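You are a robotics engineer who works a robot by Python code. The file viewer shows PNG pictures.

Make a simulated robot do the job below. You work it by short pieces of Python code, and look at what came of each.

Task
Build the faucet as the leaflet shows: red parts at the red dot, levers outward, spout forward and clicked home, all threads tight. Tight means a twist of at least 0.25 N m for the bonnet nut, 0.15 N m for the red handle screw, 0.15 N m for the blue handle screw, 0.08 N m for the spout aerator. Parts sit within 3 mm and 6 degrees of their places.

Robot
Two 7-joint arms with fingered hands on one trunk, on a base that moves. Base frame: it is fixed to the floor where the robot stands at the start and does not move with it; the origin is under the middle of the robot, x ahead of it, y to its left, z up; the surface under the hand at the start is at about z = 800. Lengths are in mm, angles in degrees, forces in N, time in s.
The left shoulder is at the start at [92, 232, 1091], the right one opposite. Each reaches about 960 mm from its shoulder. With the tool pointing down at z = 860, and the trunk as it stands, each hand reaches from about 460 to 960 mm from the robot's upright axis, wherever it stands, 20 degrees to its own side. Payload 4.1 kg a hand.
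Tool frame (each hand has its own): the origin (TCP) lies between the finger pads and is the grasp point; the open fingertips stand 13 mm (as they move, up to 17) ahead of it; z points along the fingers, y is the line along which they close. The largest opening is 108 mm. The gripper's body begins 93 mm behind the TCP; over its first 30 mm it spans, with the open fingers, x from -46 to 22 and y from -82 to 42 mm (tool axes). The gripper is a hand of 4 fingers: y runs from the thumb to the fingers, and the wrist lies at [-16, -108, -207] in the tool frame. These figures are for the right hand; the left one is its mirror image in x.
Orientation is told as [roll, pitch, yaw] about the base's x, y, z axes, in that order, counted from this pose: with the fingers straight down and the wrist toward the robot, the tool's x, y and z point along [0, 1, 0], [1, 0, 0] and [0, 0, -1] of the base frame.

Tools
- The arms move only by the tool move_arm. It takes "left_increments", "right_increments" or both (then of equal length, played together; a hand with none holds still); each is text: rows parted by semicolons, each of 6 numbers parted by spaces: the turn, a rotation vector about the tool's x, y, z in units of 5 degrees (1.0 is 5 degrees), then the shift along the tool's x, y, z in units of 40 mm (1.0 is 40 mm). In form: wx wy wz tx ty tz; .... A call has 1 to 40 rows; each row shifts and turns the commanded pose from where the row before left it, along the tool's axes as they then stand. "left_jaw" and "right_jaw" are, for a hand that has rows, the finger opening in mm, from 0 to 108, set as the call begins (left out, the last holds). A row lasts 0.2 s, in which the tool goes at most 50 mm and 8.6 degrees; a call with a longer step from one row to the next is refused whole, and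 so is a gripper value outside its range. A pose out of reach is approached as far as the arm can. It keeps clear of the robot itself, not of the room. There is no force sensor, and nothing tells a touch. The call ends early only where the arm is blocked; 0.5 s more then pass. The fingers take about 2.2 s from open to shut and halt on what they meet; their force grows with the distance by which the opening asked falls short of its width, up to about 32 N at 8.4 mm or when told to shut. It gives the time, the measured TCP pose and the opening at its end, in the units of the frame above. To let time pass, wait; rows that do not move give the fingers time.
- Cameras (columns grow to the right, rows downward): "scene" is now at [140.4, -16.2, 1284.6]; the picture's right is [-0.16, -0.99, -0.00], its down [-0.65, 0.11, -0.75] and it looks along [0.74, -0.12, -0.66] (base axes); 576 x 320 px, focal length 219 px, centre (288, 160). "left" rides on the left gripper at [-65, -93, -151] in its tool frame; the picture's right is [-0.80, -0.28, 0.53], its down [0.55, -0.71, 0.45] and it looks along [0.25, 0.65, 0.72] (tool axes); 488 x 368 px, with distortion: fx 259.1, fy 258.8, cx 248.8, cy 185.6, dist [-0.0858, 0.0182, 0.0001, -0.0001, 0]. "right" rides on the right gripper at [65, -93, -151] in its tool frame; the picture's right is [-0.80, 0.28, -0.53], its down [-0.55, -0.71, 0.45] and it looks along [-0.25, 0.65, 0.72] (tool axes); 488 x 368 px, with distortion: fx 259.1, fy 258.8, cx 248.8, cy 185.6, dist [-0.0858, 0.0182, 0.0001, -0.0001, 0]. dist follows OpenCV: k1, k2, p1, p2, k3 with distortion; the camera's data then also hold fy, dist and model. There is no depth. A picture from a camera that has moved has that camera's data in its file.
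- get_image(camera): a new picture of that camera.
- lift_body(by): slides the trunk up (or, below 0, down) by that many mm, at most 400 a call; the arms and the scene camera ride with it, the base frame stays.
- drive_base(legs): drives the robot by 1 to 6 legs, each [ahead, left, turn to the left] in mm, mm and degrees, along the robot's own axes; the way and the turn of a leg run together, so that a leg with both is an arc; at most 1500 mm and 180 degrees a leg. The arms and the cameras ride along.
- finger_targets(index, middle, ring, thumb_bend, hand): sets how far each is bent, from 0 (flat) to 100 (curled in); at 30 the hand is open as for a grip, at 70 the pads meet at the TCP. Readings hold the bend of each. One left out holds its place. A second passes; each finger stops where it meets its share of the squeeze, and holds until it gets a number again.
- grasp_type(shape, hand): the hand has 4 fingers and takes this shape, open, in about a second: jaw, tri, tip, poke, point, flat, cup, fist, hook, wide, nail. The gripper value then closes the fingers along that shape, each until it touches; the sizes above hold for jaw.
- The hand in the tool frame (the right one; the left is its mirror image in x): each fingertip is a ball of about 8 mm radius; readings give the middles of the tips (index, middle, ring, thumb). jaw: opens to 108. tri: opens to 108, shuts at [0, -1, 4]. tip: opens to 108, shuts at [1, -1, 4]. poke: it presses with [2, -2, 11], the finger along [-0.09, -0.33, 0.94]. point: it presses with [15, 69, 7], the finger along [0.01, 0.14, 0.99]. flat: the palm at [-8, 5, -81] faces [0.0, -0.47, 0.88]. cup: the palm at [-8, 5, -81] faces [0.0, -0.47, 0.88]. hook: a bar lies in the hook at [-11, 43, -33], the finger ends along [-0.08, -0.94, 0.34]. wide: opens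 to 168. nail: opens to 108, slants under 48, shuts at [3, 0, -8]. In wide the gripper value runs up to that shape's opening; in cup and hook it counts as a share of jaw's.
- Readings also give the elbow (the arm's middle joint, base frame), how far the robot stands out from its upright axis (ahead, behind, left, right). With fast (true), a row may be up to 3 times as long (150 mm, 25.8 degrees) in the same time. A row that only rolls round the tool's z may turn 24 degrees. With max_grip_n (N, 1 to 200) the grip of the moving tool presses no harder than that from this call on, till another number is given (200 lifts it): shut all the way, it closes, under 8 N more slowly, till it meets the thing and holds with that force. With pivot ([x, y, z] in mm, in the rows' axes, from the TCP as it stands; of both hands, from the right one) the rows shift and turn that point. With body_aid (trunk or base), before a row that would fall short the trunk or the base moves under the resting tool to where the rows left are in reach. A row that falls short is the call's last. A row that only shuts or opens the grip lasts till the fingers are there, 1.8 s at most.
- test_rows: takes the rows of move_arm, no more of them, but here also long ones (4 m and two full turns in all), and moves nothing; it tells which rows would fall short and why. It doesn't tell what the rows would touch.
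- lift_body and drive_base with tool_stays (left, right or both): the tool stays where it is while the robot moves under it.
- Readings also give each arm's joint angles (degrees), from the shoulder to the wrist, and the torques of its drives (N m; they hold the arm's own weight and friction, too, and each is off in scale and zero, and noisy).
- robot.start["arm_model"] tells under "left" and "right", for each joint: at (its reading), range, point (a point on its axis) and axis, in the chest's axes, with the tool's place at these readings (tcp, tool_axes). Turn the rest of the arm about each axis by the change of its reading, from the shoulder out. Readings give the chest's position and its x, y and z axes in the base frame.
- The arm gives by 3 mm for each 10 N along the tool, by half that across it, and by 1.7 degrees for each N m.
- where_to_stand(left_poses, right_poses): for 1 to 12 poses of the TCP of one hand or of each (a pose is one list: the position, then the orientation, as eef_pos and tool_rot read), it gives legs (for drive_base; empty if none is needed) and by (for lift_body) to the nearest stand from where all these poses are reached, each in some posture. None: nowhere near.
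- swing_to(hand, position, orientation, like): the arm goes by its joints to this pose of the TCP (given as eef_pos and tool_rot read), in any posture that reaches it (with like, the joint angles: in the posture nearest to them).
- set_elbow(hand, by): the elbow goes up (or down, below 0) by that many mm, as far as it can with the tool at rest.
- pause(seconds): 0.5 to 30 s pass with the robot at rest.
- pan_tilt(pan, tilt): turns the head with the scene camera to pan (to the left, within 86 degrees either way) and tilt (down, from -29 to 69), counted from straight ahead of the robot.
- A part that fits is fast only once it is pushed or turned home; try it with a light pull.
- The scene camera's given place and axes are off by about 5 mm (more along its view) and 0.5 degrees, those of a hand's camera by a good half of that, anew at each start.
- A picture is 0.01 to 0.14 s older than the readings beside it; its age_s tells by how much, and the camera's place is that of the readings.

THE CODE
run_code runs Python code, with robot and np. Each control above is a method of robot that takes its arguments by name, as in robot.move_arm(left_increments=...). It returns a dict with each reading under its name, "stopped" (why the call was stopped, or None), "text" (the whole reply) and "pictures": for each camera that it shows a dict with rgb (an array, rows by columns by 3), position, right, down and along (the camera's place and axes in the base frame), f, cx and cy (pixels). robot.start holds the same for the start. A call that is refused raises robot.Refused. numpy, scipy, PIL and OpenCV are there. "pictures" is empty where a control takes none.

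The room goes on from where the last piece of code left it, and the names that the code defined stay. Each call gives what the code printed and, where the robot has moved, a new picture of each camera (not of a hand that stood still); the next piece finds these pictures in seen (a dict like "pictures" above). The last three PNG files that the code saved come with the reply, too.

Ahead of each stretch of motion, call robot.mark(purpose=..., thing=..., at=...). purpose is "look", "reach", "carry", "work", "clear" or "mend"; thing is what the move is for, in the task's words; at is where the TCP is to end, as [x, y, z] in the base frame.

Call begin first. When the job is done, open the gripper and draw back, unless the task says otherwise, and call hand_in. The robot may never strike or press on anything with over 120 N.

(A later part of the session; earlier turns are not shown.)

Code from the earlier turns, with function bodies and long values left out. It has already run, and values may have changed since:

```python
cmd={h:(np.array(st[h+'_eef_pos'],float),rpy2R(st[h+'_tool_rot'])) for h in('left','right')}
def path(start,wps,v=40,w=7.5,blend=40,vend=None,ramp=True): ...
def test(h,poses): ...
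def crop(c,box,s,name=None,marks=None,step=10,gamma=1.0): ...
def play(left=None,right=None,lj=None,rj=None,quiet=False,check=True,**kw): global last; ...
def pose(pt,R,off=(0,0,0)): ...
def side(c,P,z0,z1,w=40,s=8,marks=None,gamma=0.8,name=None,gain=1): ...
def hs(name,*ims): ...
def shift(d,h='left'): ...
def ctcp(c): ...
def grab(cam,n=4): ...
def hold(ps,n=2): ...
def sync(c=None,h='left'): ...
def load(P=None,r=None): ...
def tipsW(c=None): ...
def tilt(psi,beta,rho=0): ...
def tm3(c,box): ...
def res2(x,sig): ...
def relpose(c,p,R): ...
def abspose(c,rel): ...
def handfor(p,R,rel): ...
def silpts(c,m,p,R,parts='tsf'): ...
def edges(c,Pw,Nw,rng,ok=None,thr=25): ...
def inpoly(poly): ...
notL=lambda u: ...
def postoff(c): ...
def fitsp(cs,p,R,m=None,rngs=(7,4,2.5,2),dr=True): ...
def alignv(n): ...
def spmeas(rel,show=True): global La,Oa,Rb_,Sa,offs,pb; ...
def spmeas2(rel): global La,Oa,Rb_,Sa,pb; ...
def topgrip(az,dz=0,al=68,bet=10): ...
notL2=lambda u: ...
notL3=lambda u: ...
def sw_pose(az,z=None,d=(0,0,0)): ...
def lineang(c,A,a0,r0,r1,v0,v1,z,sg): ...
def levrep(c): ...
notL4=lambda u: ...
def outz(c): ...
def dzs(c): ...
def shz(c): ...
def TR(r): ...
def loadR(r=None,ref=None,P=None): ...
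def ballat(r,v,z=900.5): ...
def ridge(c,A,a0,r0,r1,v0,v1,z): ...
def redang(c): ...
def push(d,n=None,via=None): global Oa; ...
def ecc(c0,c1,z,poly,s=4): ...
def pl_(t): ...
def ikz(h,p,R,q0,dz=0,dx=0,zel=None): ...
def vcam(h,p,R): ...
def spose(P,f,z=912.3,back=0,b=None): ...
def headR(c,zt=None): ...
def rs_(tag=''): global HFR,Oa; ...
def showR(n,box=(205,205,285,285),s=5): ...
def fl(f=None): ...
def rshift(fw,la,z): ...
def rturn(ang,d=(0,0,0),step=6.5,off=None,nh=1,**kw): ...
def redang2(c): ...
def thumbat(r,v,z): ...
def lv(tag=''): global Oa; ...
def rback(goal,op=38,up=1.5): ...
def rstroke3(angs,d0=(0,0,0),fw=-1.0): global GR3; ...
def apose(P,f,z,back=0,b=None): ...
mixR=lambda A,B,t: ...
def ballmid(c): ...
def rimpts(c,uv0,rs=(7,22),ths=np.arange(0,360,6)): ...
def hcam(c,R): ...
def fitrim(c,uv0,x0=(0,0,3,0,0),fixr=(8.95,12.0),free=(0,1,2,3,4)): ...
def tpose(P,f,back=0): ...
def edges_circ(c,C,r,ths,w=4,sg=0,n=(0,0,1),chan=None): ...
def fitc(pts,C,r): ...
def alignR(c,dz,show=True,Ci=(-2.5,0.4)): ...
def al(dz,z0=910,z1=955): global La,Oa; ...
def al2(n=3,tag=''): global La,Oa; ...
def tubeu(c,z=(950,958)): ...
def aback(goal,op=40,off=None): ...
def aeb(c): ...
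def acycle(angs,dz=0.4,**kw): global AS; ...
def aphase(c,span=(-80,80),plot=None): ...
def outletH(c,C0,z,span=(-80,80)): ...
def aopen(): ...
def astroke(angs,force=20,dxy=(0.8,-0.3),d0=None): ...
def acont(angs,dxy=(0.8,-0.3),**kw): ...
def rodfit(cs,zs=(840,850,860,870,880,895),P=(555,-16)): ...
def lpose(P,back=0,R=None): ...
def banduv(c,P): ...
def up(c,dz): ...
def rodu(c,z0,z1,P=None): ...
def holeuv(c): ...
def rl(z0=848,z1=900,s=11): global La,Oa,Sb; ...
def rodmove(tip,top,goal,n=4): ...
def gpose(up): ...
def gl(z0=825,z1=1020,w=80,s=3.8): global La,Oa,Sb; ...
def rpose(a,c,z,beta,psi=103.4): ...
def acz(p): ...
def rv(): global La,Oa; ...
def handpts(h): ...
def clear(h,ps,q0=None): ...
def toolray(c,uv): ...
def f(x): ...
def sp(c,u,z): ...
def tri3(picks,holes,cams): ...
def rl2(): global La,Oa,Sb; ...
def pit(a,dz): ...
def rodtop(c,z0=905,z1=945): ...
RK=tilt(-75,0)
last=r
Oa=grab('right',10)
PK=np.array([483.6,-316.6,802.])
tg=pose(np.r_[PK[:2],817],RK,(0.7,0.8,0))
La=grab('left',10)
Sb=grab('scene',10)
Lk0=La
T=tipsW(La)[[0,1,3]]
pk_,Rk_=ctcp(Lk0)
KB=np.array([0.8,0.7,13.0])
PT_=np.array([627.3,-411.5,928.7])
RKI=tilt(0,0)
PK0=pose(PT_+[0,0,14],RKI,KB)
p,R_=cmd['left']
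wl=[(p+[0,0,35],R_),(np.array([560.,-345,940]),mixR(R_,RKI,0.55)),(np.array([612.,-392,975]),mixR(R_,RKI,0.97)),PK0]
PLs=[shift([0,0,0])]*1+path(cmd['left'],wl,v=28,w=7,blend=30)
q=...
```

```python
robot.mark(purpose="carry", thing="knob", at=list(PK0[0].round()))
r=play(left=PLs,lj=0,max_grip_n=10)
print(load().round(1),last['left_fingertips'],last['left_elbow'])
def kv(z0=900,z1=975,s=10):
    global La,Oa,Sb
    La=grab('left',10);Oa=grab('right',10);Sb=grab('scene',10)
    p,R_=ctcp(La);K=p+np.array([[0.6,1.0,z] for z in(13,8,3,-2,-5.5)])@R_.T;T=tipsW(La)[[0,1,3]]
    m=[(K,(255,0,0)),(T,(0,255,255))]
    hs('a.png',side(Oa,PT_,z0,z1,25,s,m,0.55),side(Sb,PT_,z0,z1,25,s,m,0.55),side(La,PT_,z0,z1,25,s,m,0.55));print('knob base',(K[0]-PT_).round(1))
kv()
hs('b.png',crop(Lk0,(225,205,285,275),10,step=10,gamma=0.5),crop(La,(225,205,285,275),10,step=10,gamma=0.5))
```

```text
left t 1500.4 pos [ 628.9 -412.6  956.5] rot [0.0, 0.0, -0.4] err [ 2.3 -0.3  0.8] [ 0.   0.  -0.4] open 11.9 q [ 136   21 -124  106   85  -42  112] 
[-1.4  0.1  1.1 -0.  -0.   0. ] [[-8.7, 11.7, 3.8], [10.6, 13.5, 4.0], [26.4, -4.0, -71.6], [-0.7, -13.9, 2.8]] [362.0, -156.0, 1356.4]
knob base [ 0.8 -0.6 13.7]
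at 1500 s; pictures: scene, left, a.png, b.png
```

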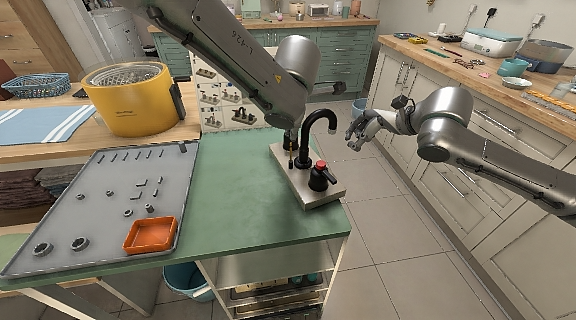

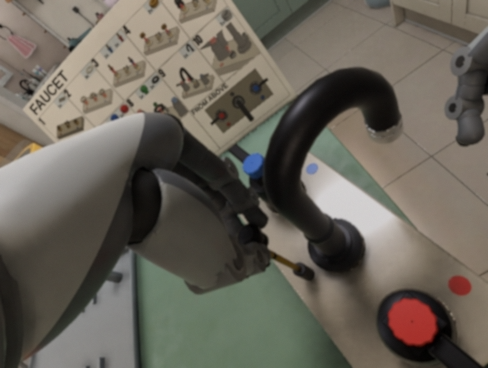

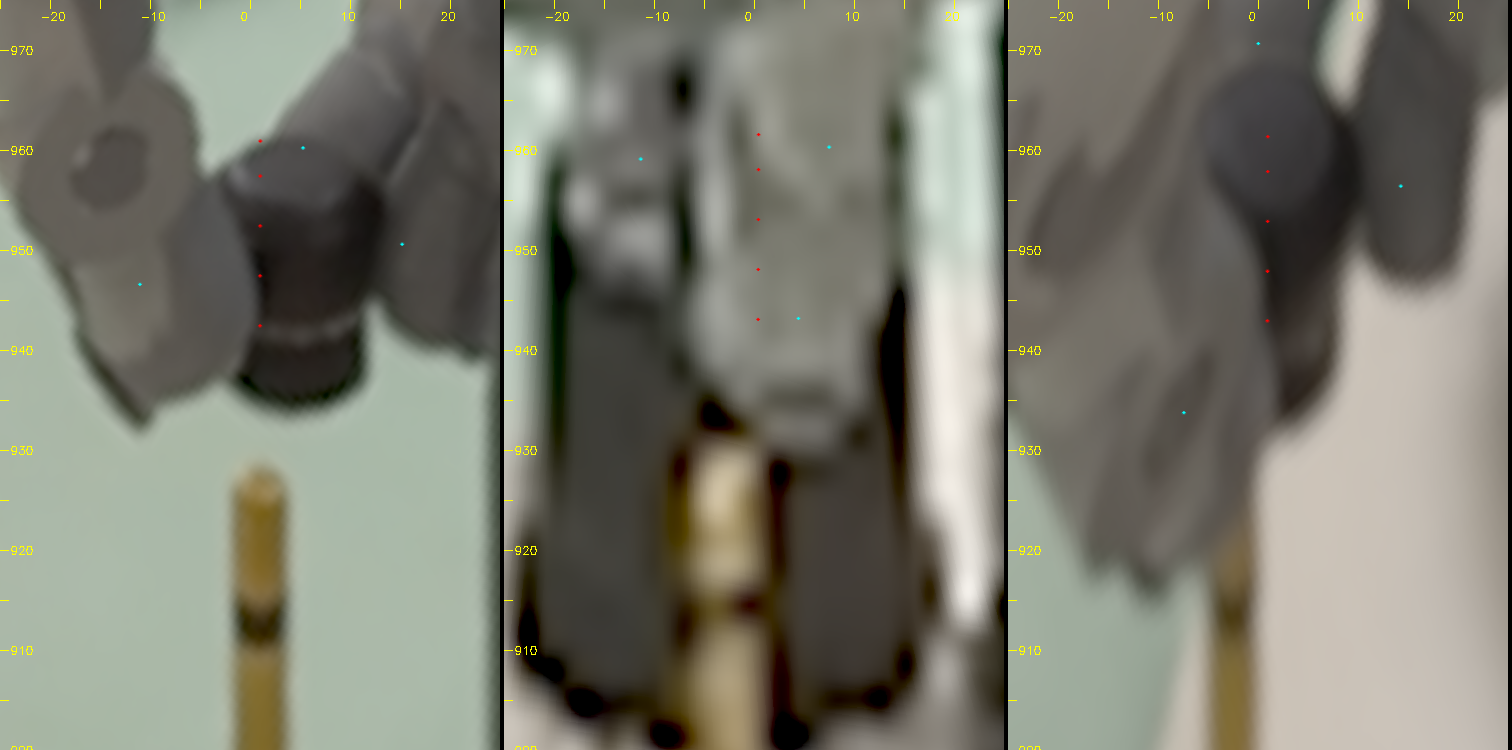

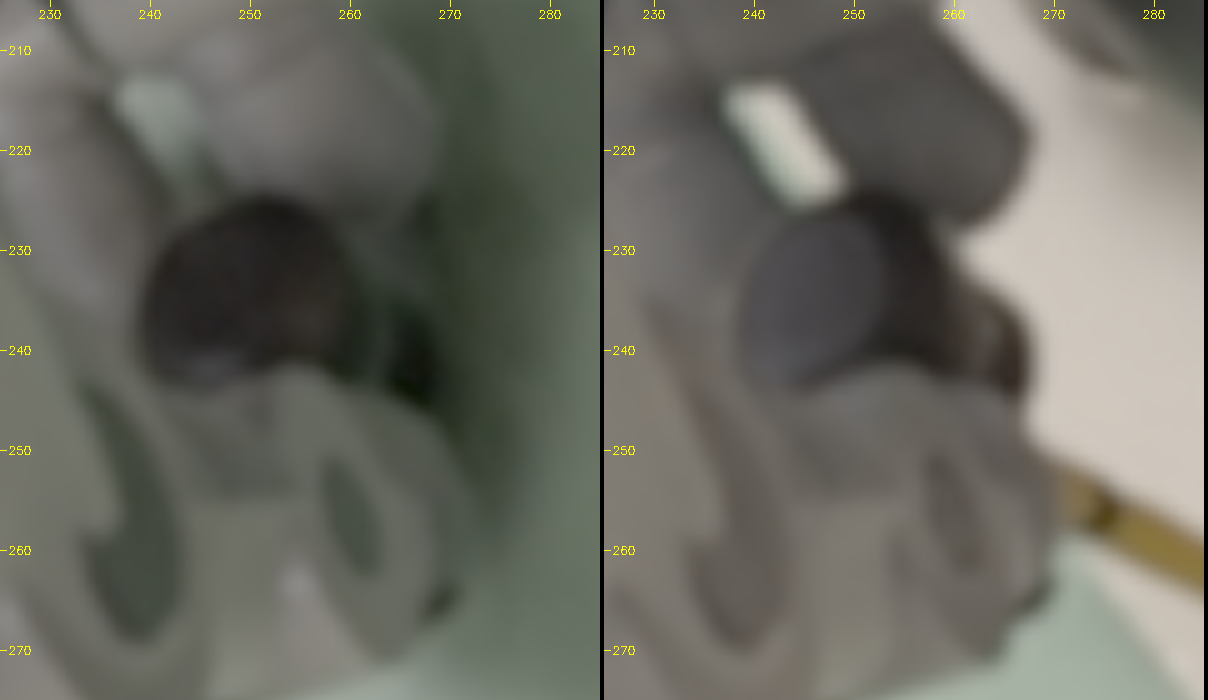

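```python
robot.mark(purpose="carry", thing="knob", at=[626,-409,946])
r=play(left=[shift(d) for d in ([-1,1.8,-2],[-1.9,3.2,-5.5],[-2.1,3.5,-8.5],[-2.1,3.5,-10],[-2.1,3.5,-10])])
print(load().round(1),last['left_fingertips'],last['left_elbow'])
kv(900,960,12)
```

```text
left t 1501.9 pos [ 625.8 -408.5  947.2] rot [0.1, -0.1, 0.0] err [1.3 0.3 1.5] [ 0.1 -0.1  0. ] open 11.9 q [ 136   21 -125  107   83  -42  115] 
[-1.5  0.2  1.7  0.   0.1  0.1] [[-8.7, 11.7, 3.8], [10.6, 13.5, 4.0], [26.4, -4.0, -71.6], [-0.7, -13.9, 2.8]] [362.7, -152.9, 1356.7]
knob base [-0.9  1.8  5. ]
at 1502 s; pictures: scene, left, a.png
```

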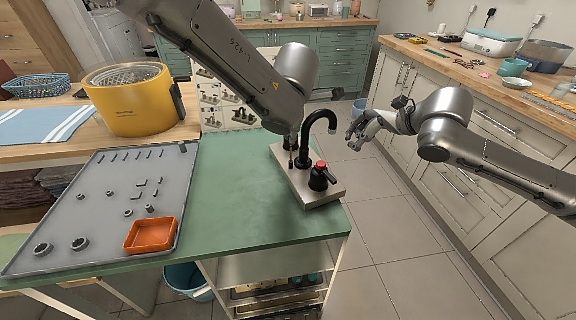

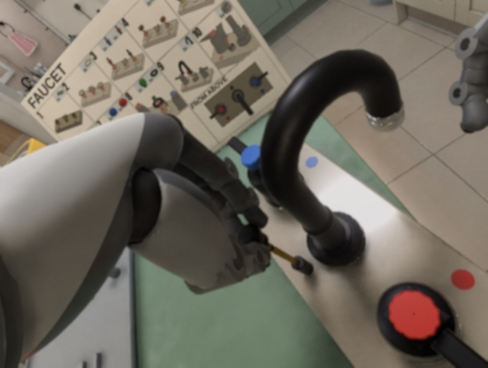

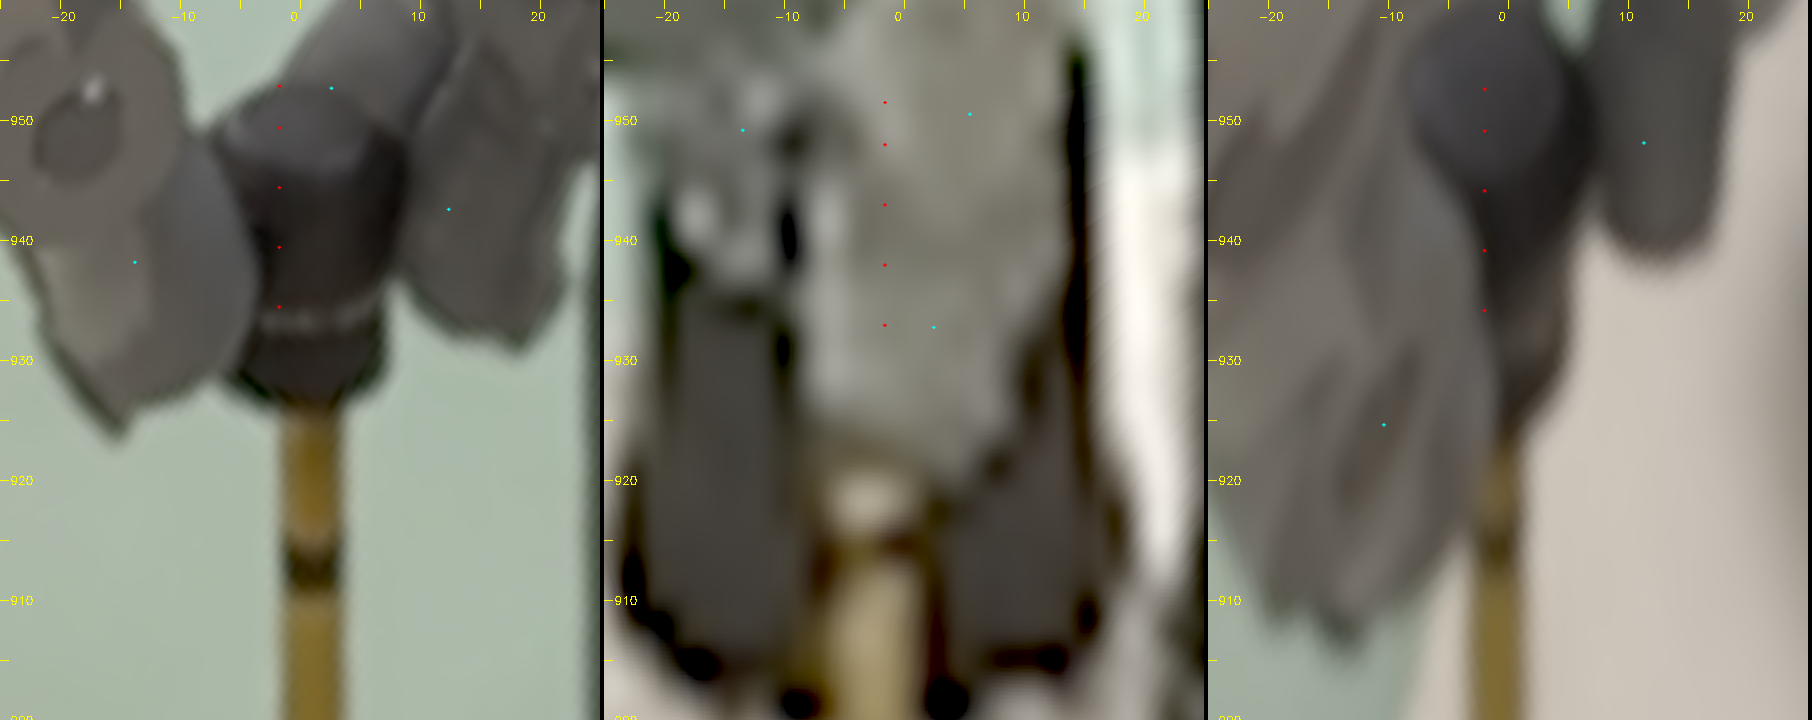

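```python
robot.mark(purpose="work", thing="knob", at=[626,-409,937])
r=play(left=[shift(d) for d in ([0.4,-0.5,-2.5],[0.4,-0.5,-5],[0.4,-0.5,-7.5],[0.4,-0.5,-10],[0.4,-0.5,-10])])
print(load().round(1),last['left_fingertips'],last['left_elbow'])
kv(895,955,12)
```

```text
left t 1503.4 pos [ 625.2 -410.2  936.9] rot [0.1, -0.1, 0.0] err [ 0.3 -0.9  1.2] [ 0.1 -0.1  0. ] open 11.9 q [ 135   21 -125  107   82  -42  116] 
[-0.9  0.7  1.7 -0.   0.1 -0. ] [[-8.7, 11.7, 3.8], [10.6, 13.5, 4.0], [26.4, -4.0, -71.6], [-0.7, -13.9, 2.8]] [370.9, -150.7, 1351.1]
knob base [ 0.2  2.2 -4.5]
at 1503 s; pictures: scene, left, a.png
```

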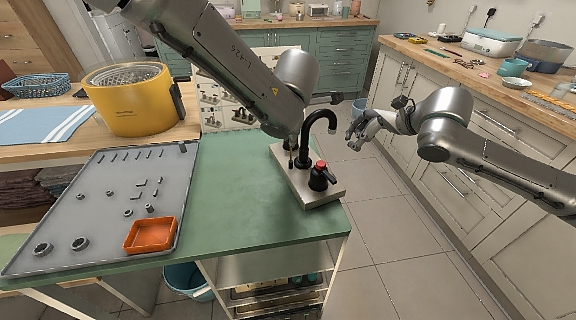

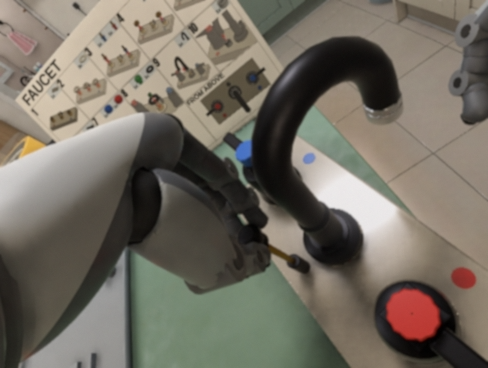

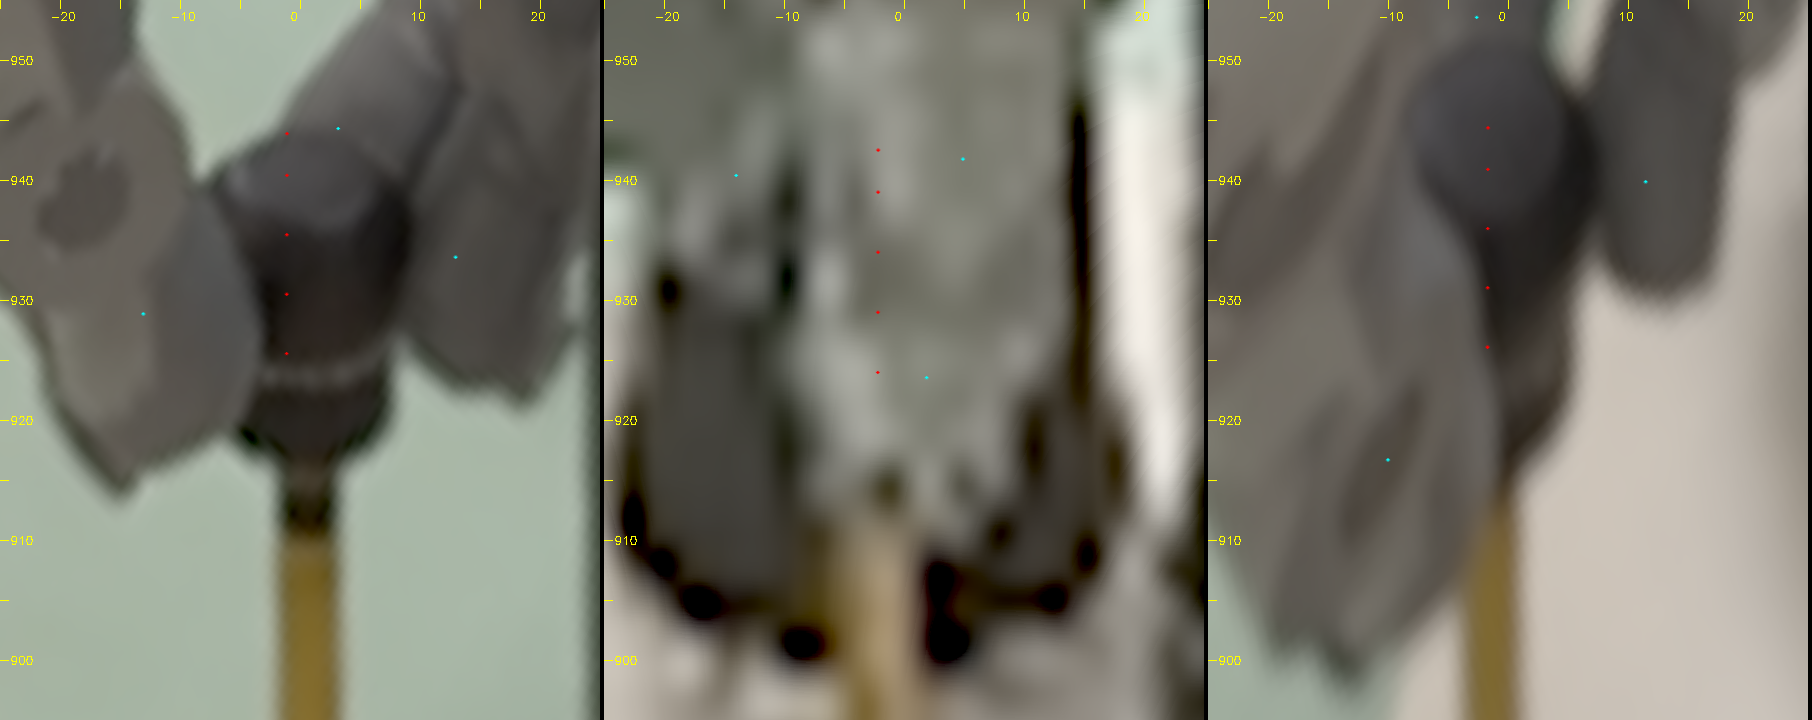

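```python
robot.mark(purpose="work", thing="knob", at=[626,-409,930])
r=play(left=[shift([0,0,-d]) for d in (2,4,6,6)],lj=0,max_grip_n=18)
print(load().round(1),last['left_fingertips'],last['left_elbow'])
kv(895,955,12)
```

```text
left t 1504.7 pos [ 626.  -408.2  934.8] rot [0.0, -0.2, 0.0] err [1.1 1.1 5.1] [ 0.  -0.2 -0. ] open 10.1 q [ 134   21 -125  107   81  -42  117] 
[-1.7  1.4 -4.3 -0.1  0.1  0. ] [[-10.4, 11.8, 3.7], [10.2, 11.3, 4.3], [26.7, -5.0, -70.6], [0.2, -11.2, 2.1]] [374.5, -153.4, 1348.4]
knob base [-0.7  1.6 -8.7]
at 1505 s; pictures: scene, left, a.png
```

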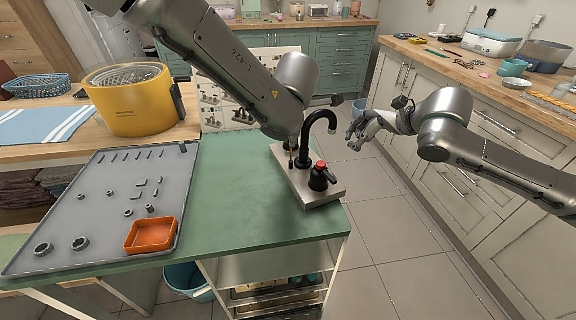

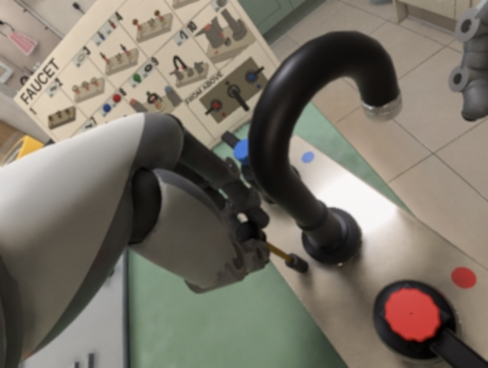

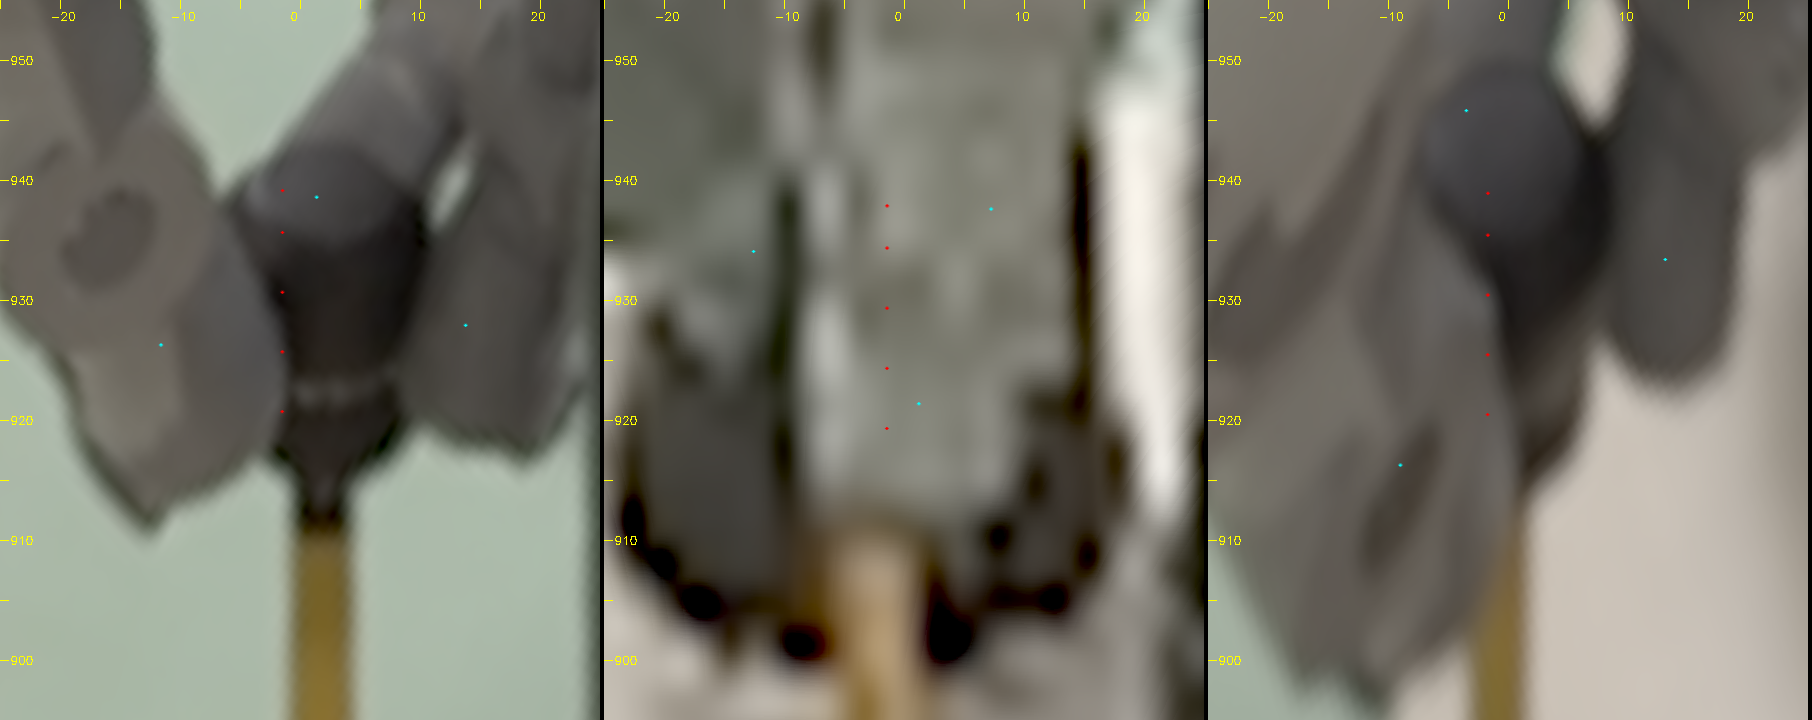

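```python
Ok0=Oa
robot.mark(purpose="work", thing="knob", at=[626,-409,929])
r=play(left=[shift([0,0,-d]) for d in (2,4,4)],lj=0,max_grip_n=26)
print(load().round(1),last['left_fingertips'],last['left_elbow'])
La=grab('left',10);Oa=grab('right',10)
hs('a.png',side(Ok0,PT_,850,950,22,8,None,0.55),side(Oa,PT_,850,950,22,8,None,0.55),side(La,PT_,850,950,22,8,None,0.55))
```

```text
left t 1505.8 pos [ 624.9 -410.3  928.9] rot [-0.1, -0.2, 0.0] err [ 0.  -1.   3.2] [-0.1 -0.2 -0. ] open 8.2 q [ 134   20 -125  107   80  -42  118] 
[-1.2  0.5 -5.1 -0.1  0.   0.1] [[-10.5, 9.4, 3.8], [9.7, 10.5, 2.8], [26.7, -5.0, -70.6], [-0.4, -10.1, 1.4]] [374.7, -152.8, 1346.4]
at 1506 s; pictures: scene, left, a.png
```

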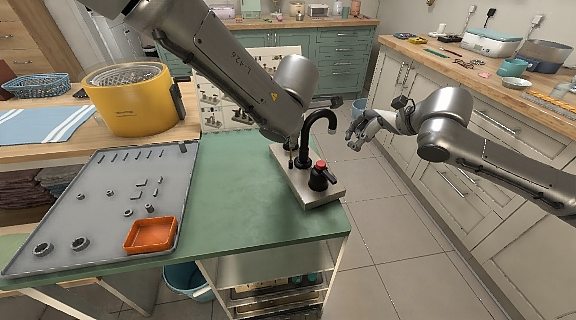

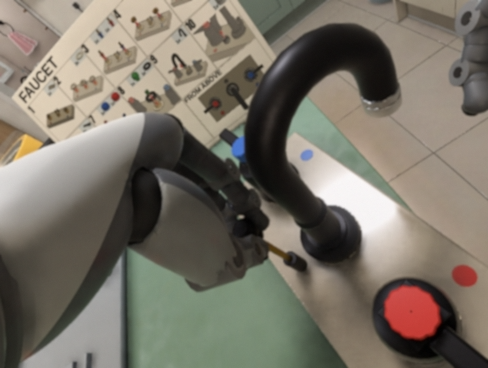

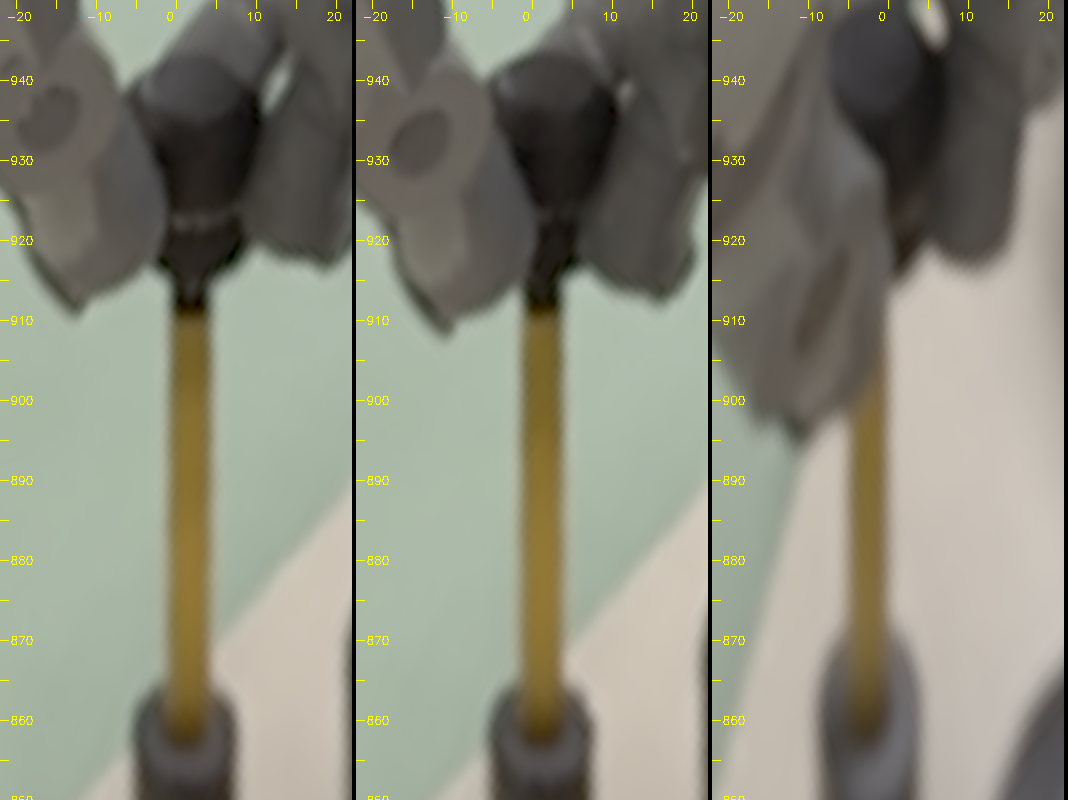

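```python
robot.mark(purpose="work", thing="knob", at=[625,-409,958])
c0=cmd['left']
r=play(left=[shift([0,0,d]) for d in (1.5,2.5,3,9,20,29,32)],lj=24,max_grip_n=14,quiet=True)
print(last['left_eef_pos'],last['left_fingertips'])
Oa=grab('right',10);Ok1=Oa
r=play(left=[shift([0.6,0.3,0])]*4,lj=0)
print(load().round(1),last['left_fingertips'])
La=grab('left',10);Oa=grab('right',10);Sb=grab('scene',10);T=tipsW(La)[[0,1,3]];print((T-PT_).round(1))
hs('a.png',side(Ok1,PT_,890,970,22,9,None,0.55),side(Oa,PT_,890,970,22,9,None,0.55),side(Sb,PT_,890,970,22,9,None,0.55),side(La,PT_,890,970,22,9,None,0.55))
```

```text
[624.8, -408.5, 959.3] [[-9.1, 19.4, 4.0], [8.5, 19.4, 4.2], [26.9, -8.2, -60.0], [1.3, -20.5, 2.6]]
left t 1509.8 pos [ 625.1 -408.4  959.4] rot [0.1, 0.1, 0.0] err [-0.4  0.6  1.7] [ 0.1  0.1 -0. ] open 0.0 q [ 136   22 -124  107   85  -43  113] 
[-0.9  0.   0.2  0.   0.   0.1] [[-8.4, 5.0, 5.0], [9.9, 0.7, 2.7], [27.6, -6.4, -67.5], [-2.0, -3.8, 2.0]]
[[ 2.8 -6.  23.5]
 [-1.5 12.3 25.9]
 [-6.   0.4 26.5]]
at 1510 s; pictures: scene, left, a.png
```

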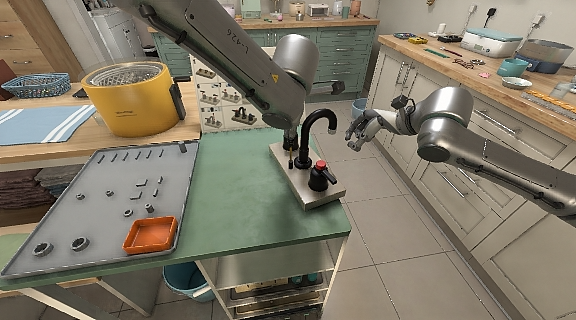

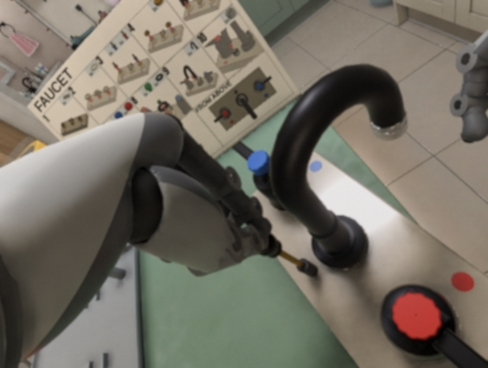

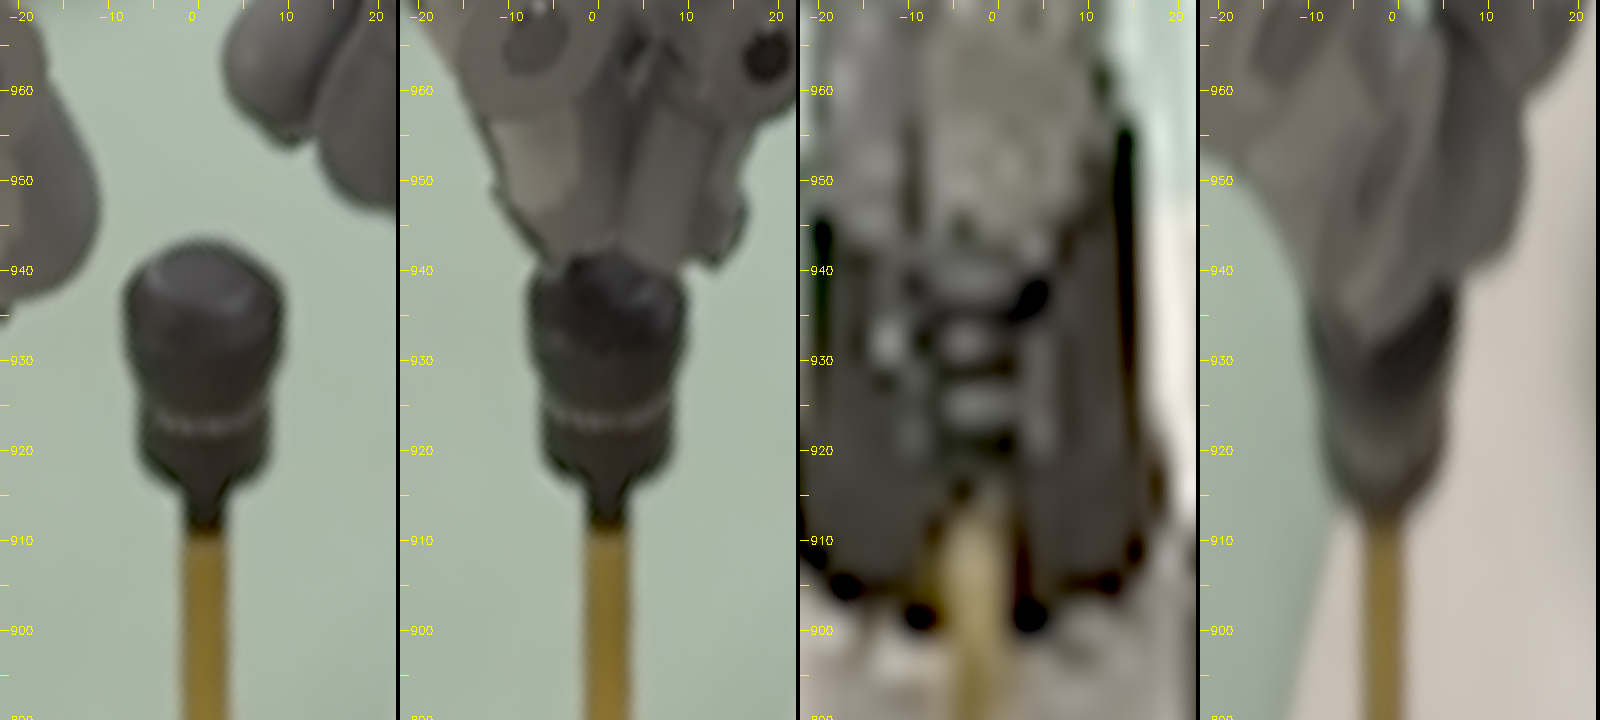

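```python
robot.mark(purpose="work", thing="knob", at=[625,-409,947])
r=play(left=[shift([0,0,-d]) for d in (4,7.5,10.5,13,13)],lj=0,max_grip_n=20)
print(load().round(1),last['left_fingertips'])
Ok2=Oa
def kk():
    global La,Oa
    La=grab('left',8);Oa=grab('right',10)
    hs('a.png',side(Ok2,PT_,850,960,22,7,None,0.55),side(Oa,PT_,850,960,22,7,None,0.55),side(La,PT_,850,960,22,7,None,0.55))
kk()
```

```text
left t 1511.3 pos [ 625.6 -408.6  950.2] rot [-0.1, -0.1, 0.0] err [0.1 0.4 5.5] [-0.1 -0.1 -0. ] open 0.0 q [ 136   22 -124  107   83  -42  114] 
[-0.5  1.4 -7.2 -0.1  0.1  0. ] [[-11.2, 7.3, 5.1], [9.5, -5.3, 0.3], [28.1, -4.8, -70.6], [-3.4, 0.9, 0.6]]
at 1511 s; pictures: scene, left, a.png
```

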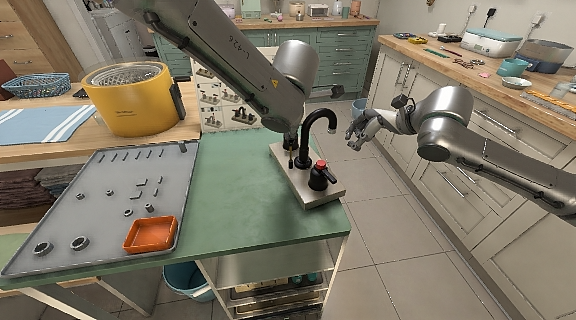

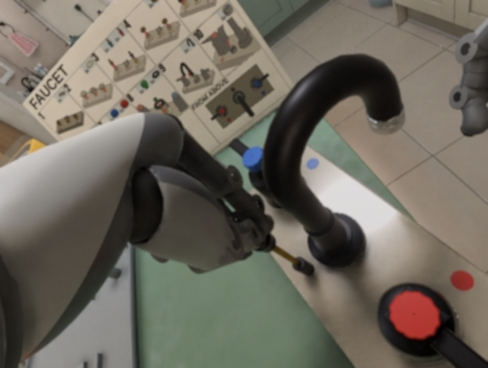

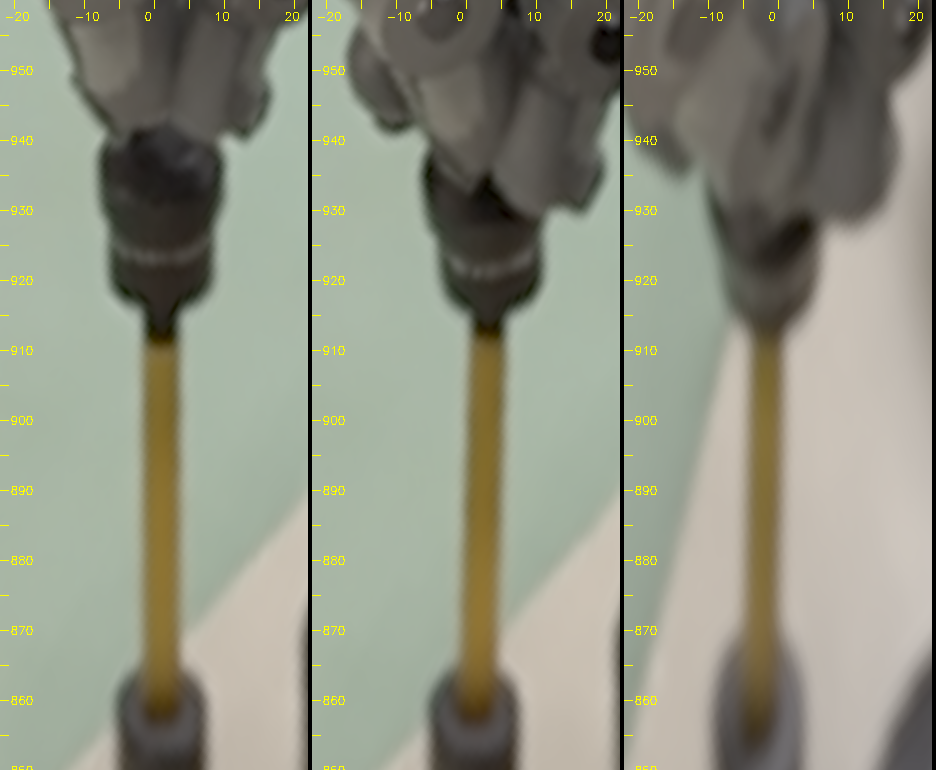

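```python
robot.mark(purpose="work", thing="knob", at=[623,-409,946])
r=play(left=[shift(d) for d in ([-1.5,0,-1.5],[-2.5,-0.3,-3.2],[-2.5,-0.3,-5],[-2.5,-0.3,-5])])
print(load().round(1),last['left_fingertips'])
kk()
```

```text
left t 1512.6 pos [ 623.8 -410.9  948.4] rot [-0.1, -0.3, -0.1] err [ 0.8 -1.6  8.7] [-0.1 -0.3 -0.1] open 0.0 q [ 136   21 -124  107   83  -42  115] 
[  0.2   1.4 -15.3  -0.1   0.1   0.1] [[-10.5, 8.2, 5.4], [10.7, -10.2, -1.4], [28.1, -4.8, -70.6], [-2.9, 3.1, 0.6]]
at 1513 s; pictures: scene, a.png
```

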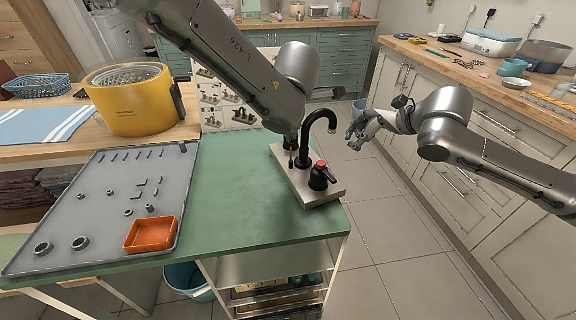

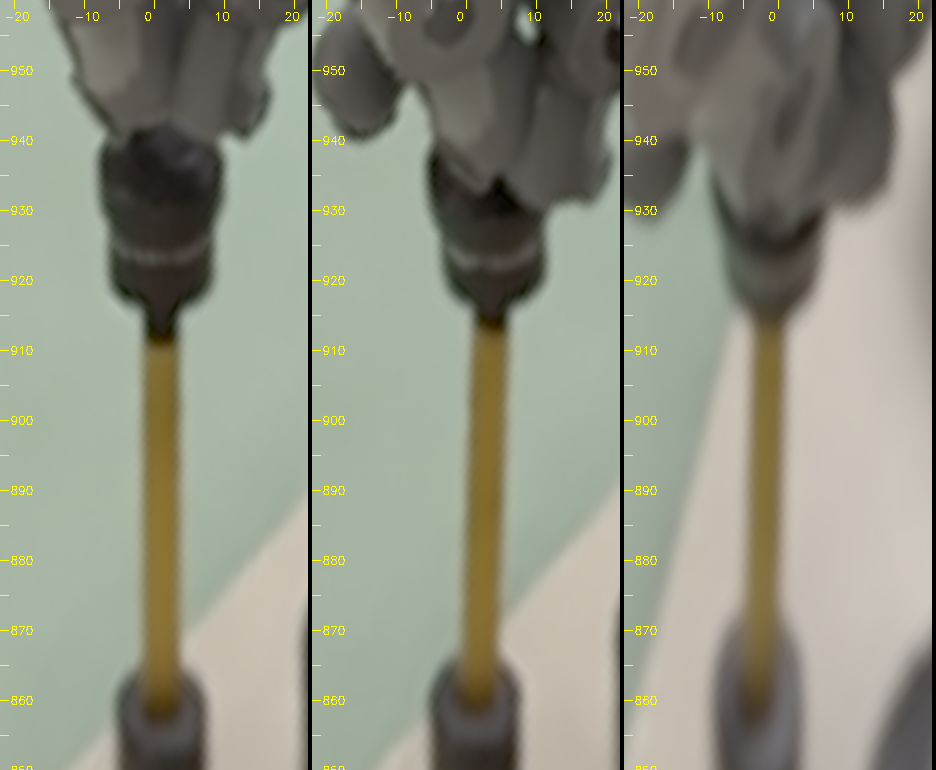

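```python
robot.mark(purpose="work", thing="knob", at=[625,-409,956])
tgt=np.array([625.0,-409.2,955.5])
r=play(left=[(cmd['left'][0]+(tgt-cmd['left'][0])*np.array([k1,k1,k]),cmd['left'][1]) for k,k1 in ((0.35,0),(0.7,0.2),(1,1))],quiet=True)
r=play(left=[cmd['left']]*4,lj=25,max_grip_n=6)
print(load().round(1),last['left_fingertips'])
La=grab('left',10);Oa=grab('right',12);Sb=grab('scene',12);Ok3=Oa
hs('a.png',side(Ok1,PT_,850,950,18,8,None,0.55),side(Oa,PT_,850,950,18,8,None,0.55),side(Sb,PT_,850,950,18,8,None,0.55),side(La,PT_,850,950,18,8,None,0.55))
print(rodu(Oa,870,905),rodu(Sb,870,898),rodu(La,875,905))
```

```text
left t 1516.0 pos [ 624.7 -409.   956.5] rot [0.1, 0.0, 0.1] err [-0.3  0.2  1. ] [0.1 0.  0.1] open 24.1 q [ 136   22 -124  107   85  -43  113] 
[-0.5 -0.2  0.4  0.1  0.   0. ] [[-10.1, 19.7, 3.9], [9.4, 20.0, 4.0], [26.2, -8.0, -59.9], [1.2, -20.8, 3.7]]
[0.01 0.48] [-0.   -3.25] [-0.   -1.95]
at 1516 s; pictures: scene, left, a.png
```

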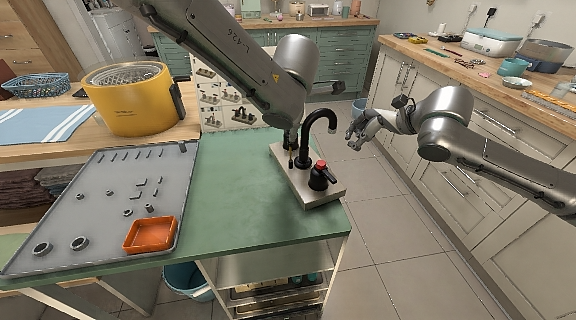

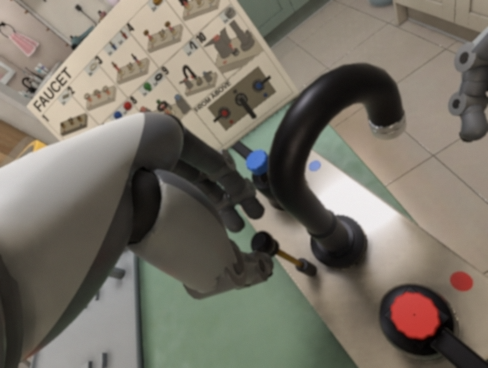

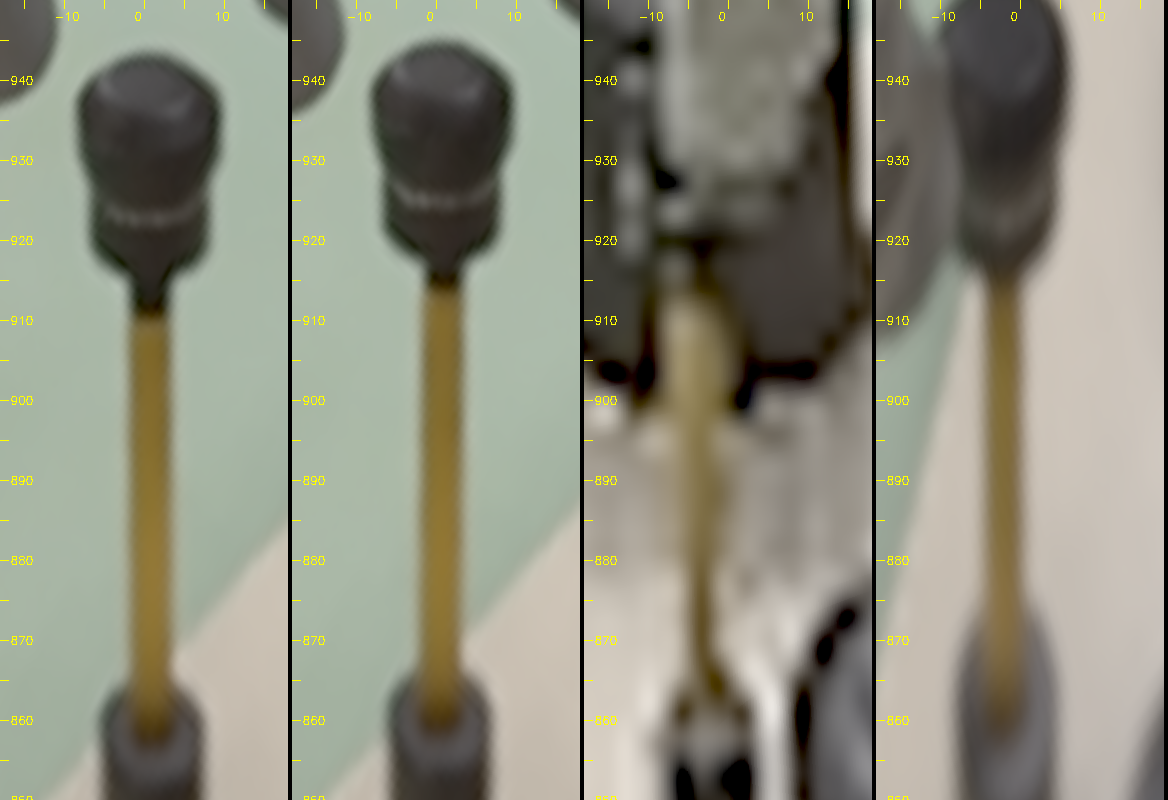

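```python
robot.mark(purpose="work", thing="knob", at=[625,-409,933])
r=play(left=[shift([0,0,-d]) for d in (5,12,18,22,23.5)],quiet=True)
Oa=grab('right',10);La=grab('left',10);Ok4=Oa;Lk4=La
hs('b.png',side(Oa,PT_,850,950,22,8,None,0.55),side(La,PT_,850,950,22,8,None,0.55))
r=play(left=[cmd['left']]*4,lj=0,max_grip_n=6)
print(load().round(1),last['left_fingertips'])
Ok2=Ok4;kk()
```

```text
left t 1519.2 pos [ 625.4 -408.6  930.7] rot [0.1, 0.0, 0.1] err [ 0.4  0.6 -1.3] [0.1 0.  0.1] open 8.4 q [ 134   21 -125  107   81  -42  117] 
[-1.1 -0.1  1.   0.1  0.   0. ] [[-9.1, 10.1, 3.5], [8.6, 13.3, 3.7], [26.9, -7.1, -65.2], [0.3, -13.0, 3.2]]
at 1519 s; pictures: scene, left, b.png, a.png
```

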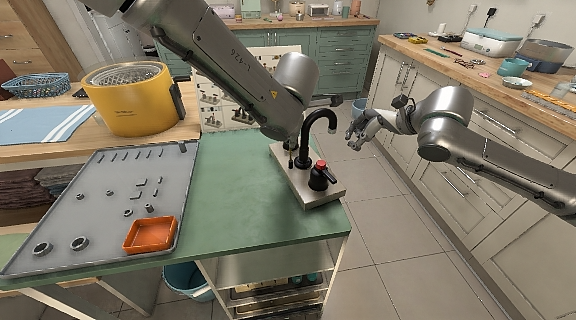

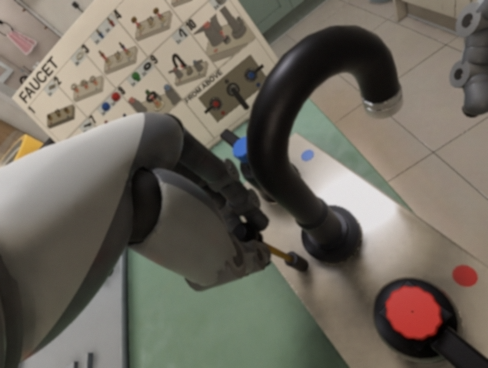

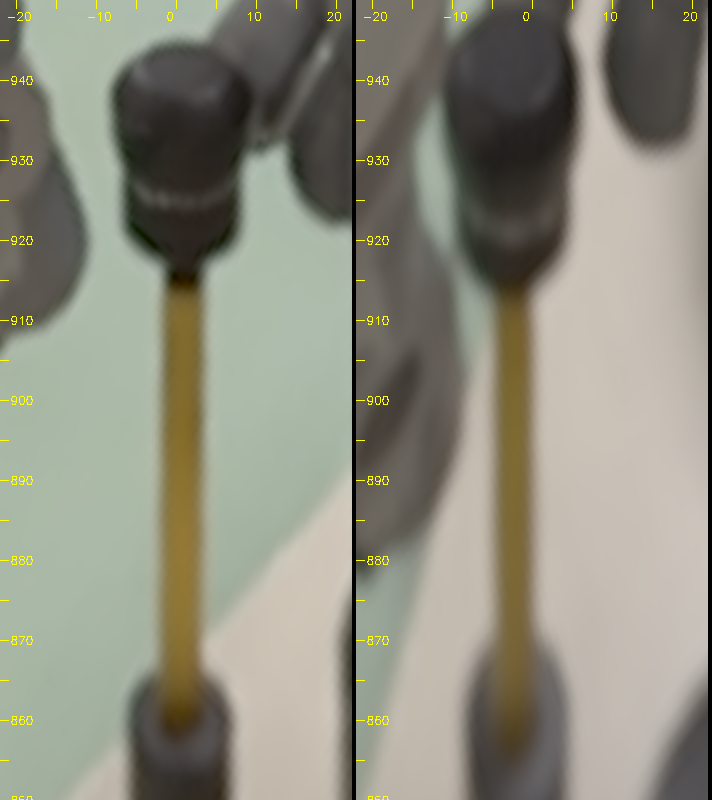

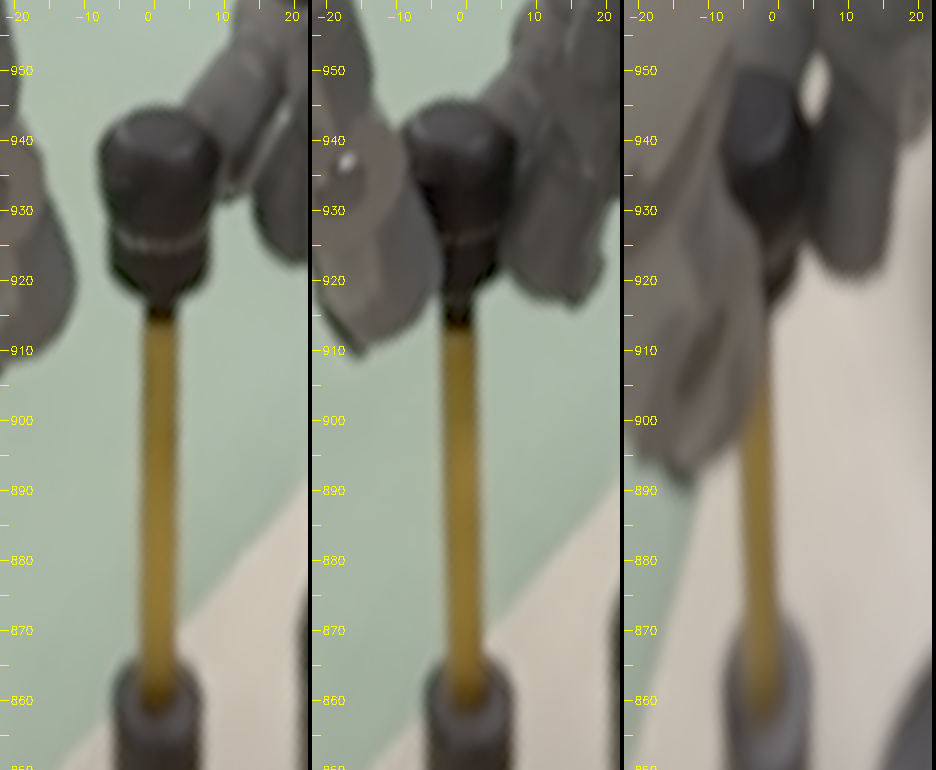

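```python
Ok5=Oa
robot.mark(purpose="work", thing="knob", at=[625,-409,936])
r=play(left=[shift([0,0,d]) for d in (1.5,3,4,4)])
print(load().round(1),last['left_fingertips'])
La=grab('left',8);Oa=grab('right',12);Ok6=Oa
hs('a.png',*[side(c_,PT_,850,955,14,8,None,0.45) for c_ in (Ok1,Ok4,Ok5,Ok6)])
```

```text
left t 1520.5 pos [ 624.9 -409.   934.2] rot [0.1, 0.0, 0.1] err [-0.1  0.2 -1.8] [0.1 0.  0.1] open 8.0 q [ 135   21 -125  107   81  -42  116] 
[-0.6 -0.2  0.5  0.1  0.   0. ] [[-9.2, 9.4, 3.2], [10.1, 13.0, 5.2], [26.8, -4.8, -69.4], [-0.1, -11.8, 3.4]]
at 1521 s; pictures: scene, left, a.png
```

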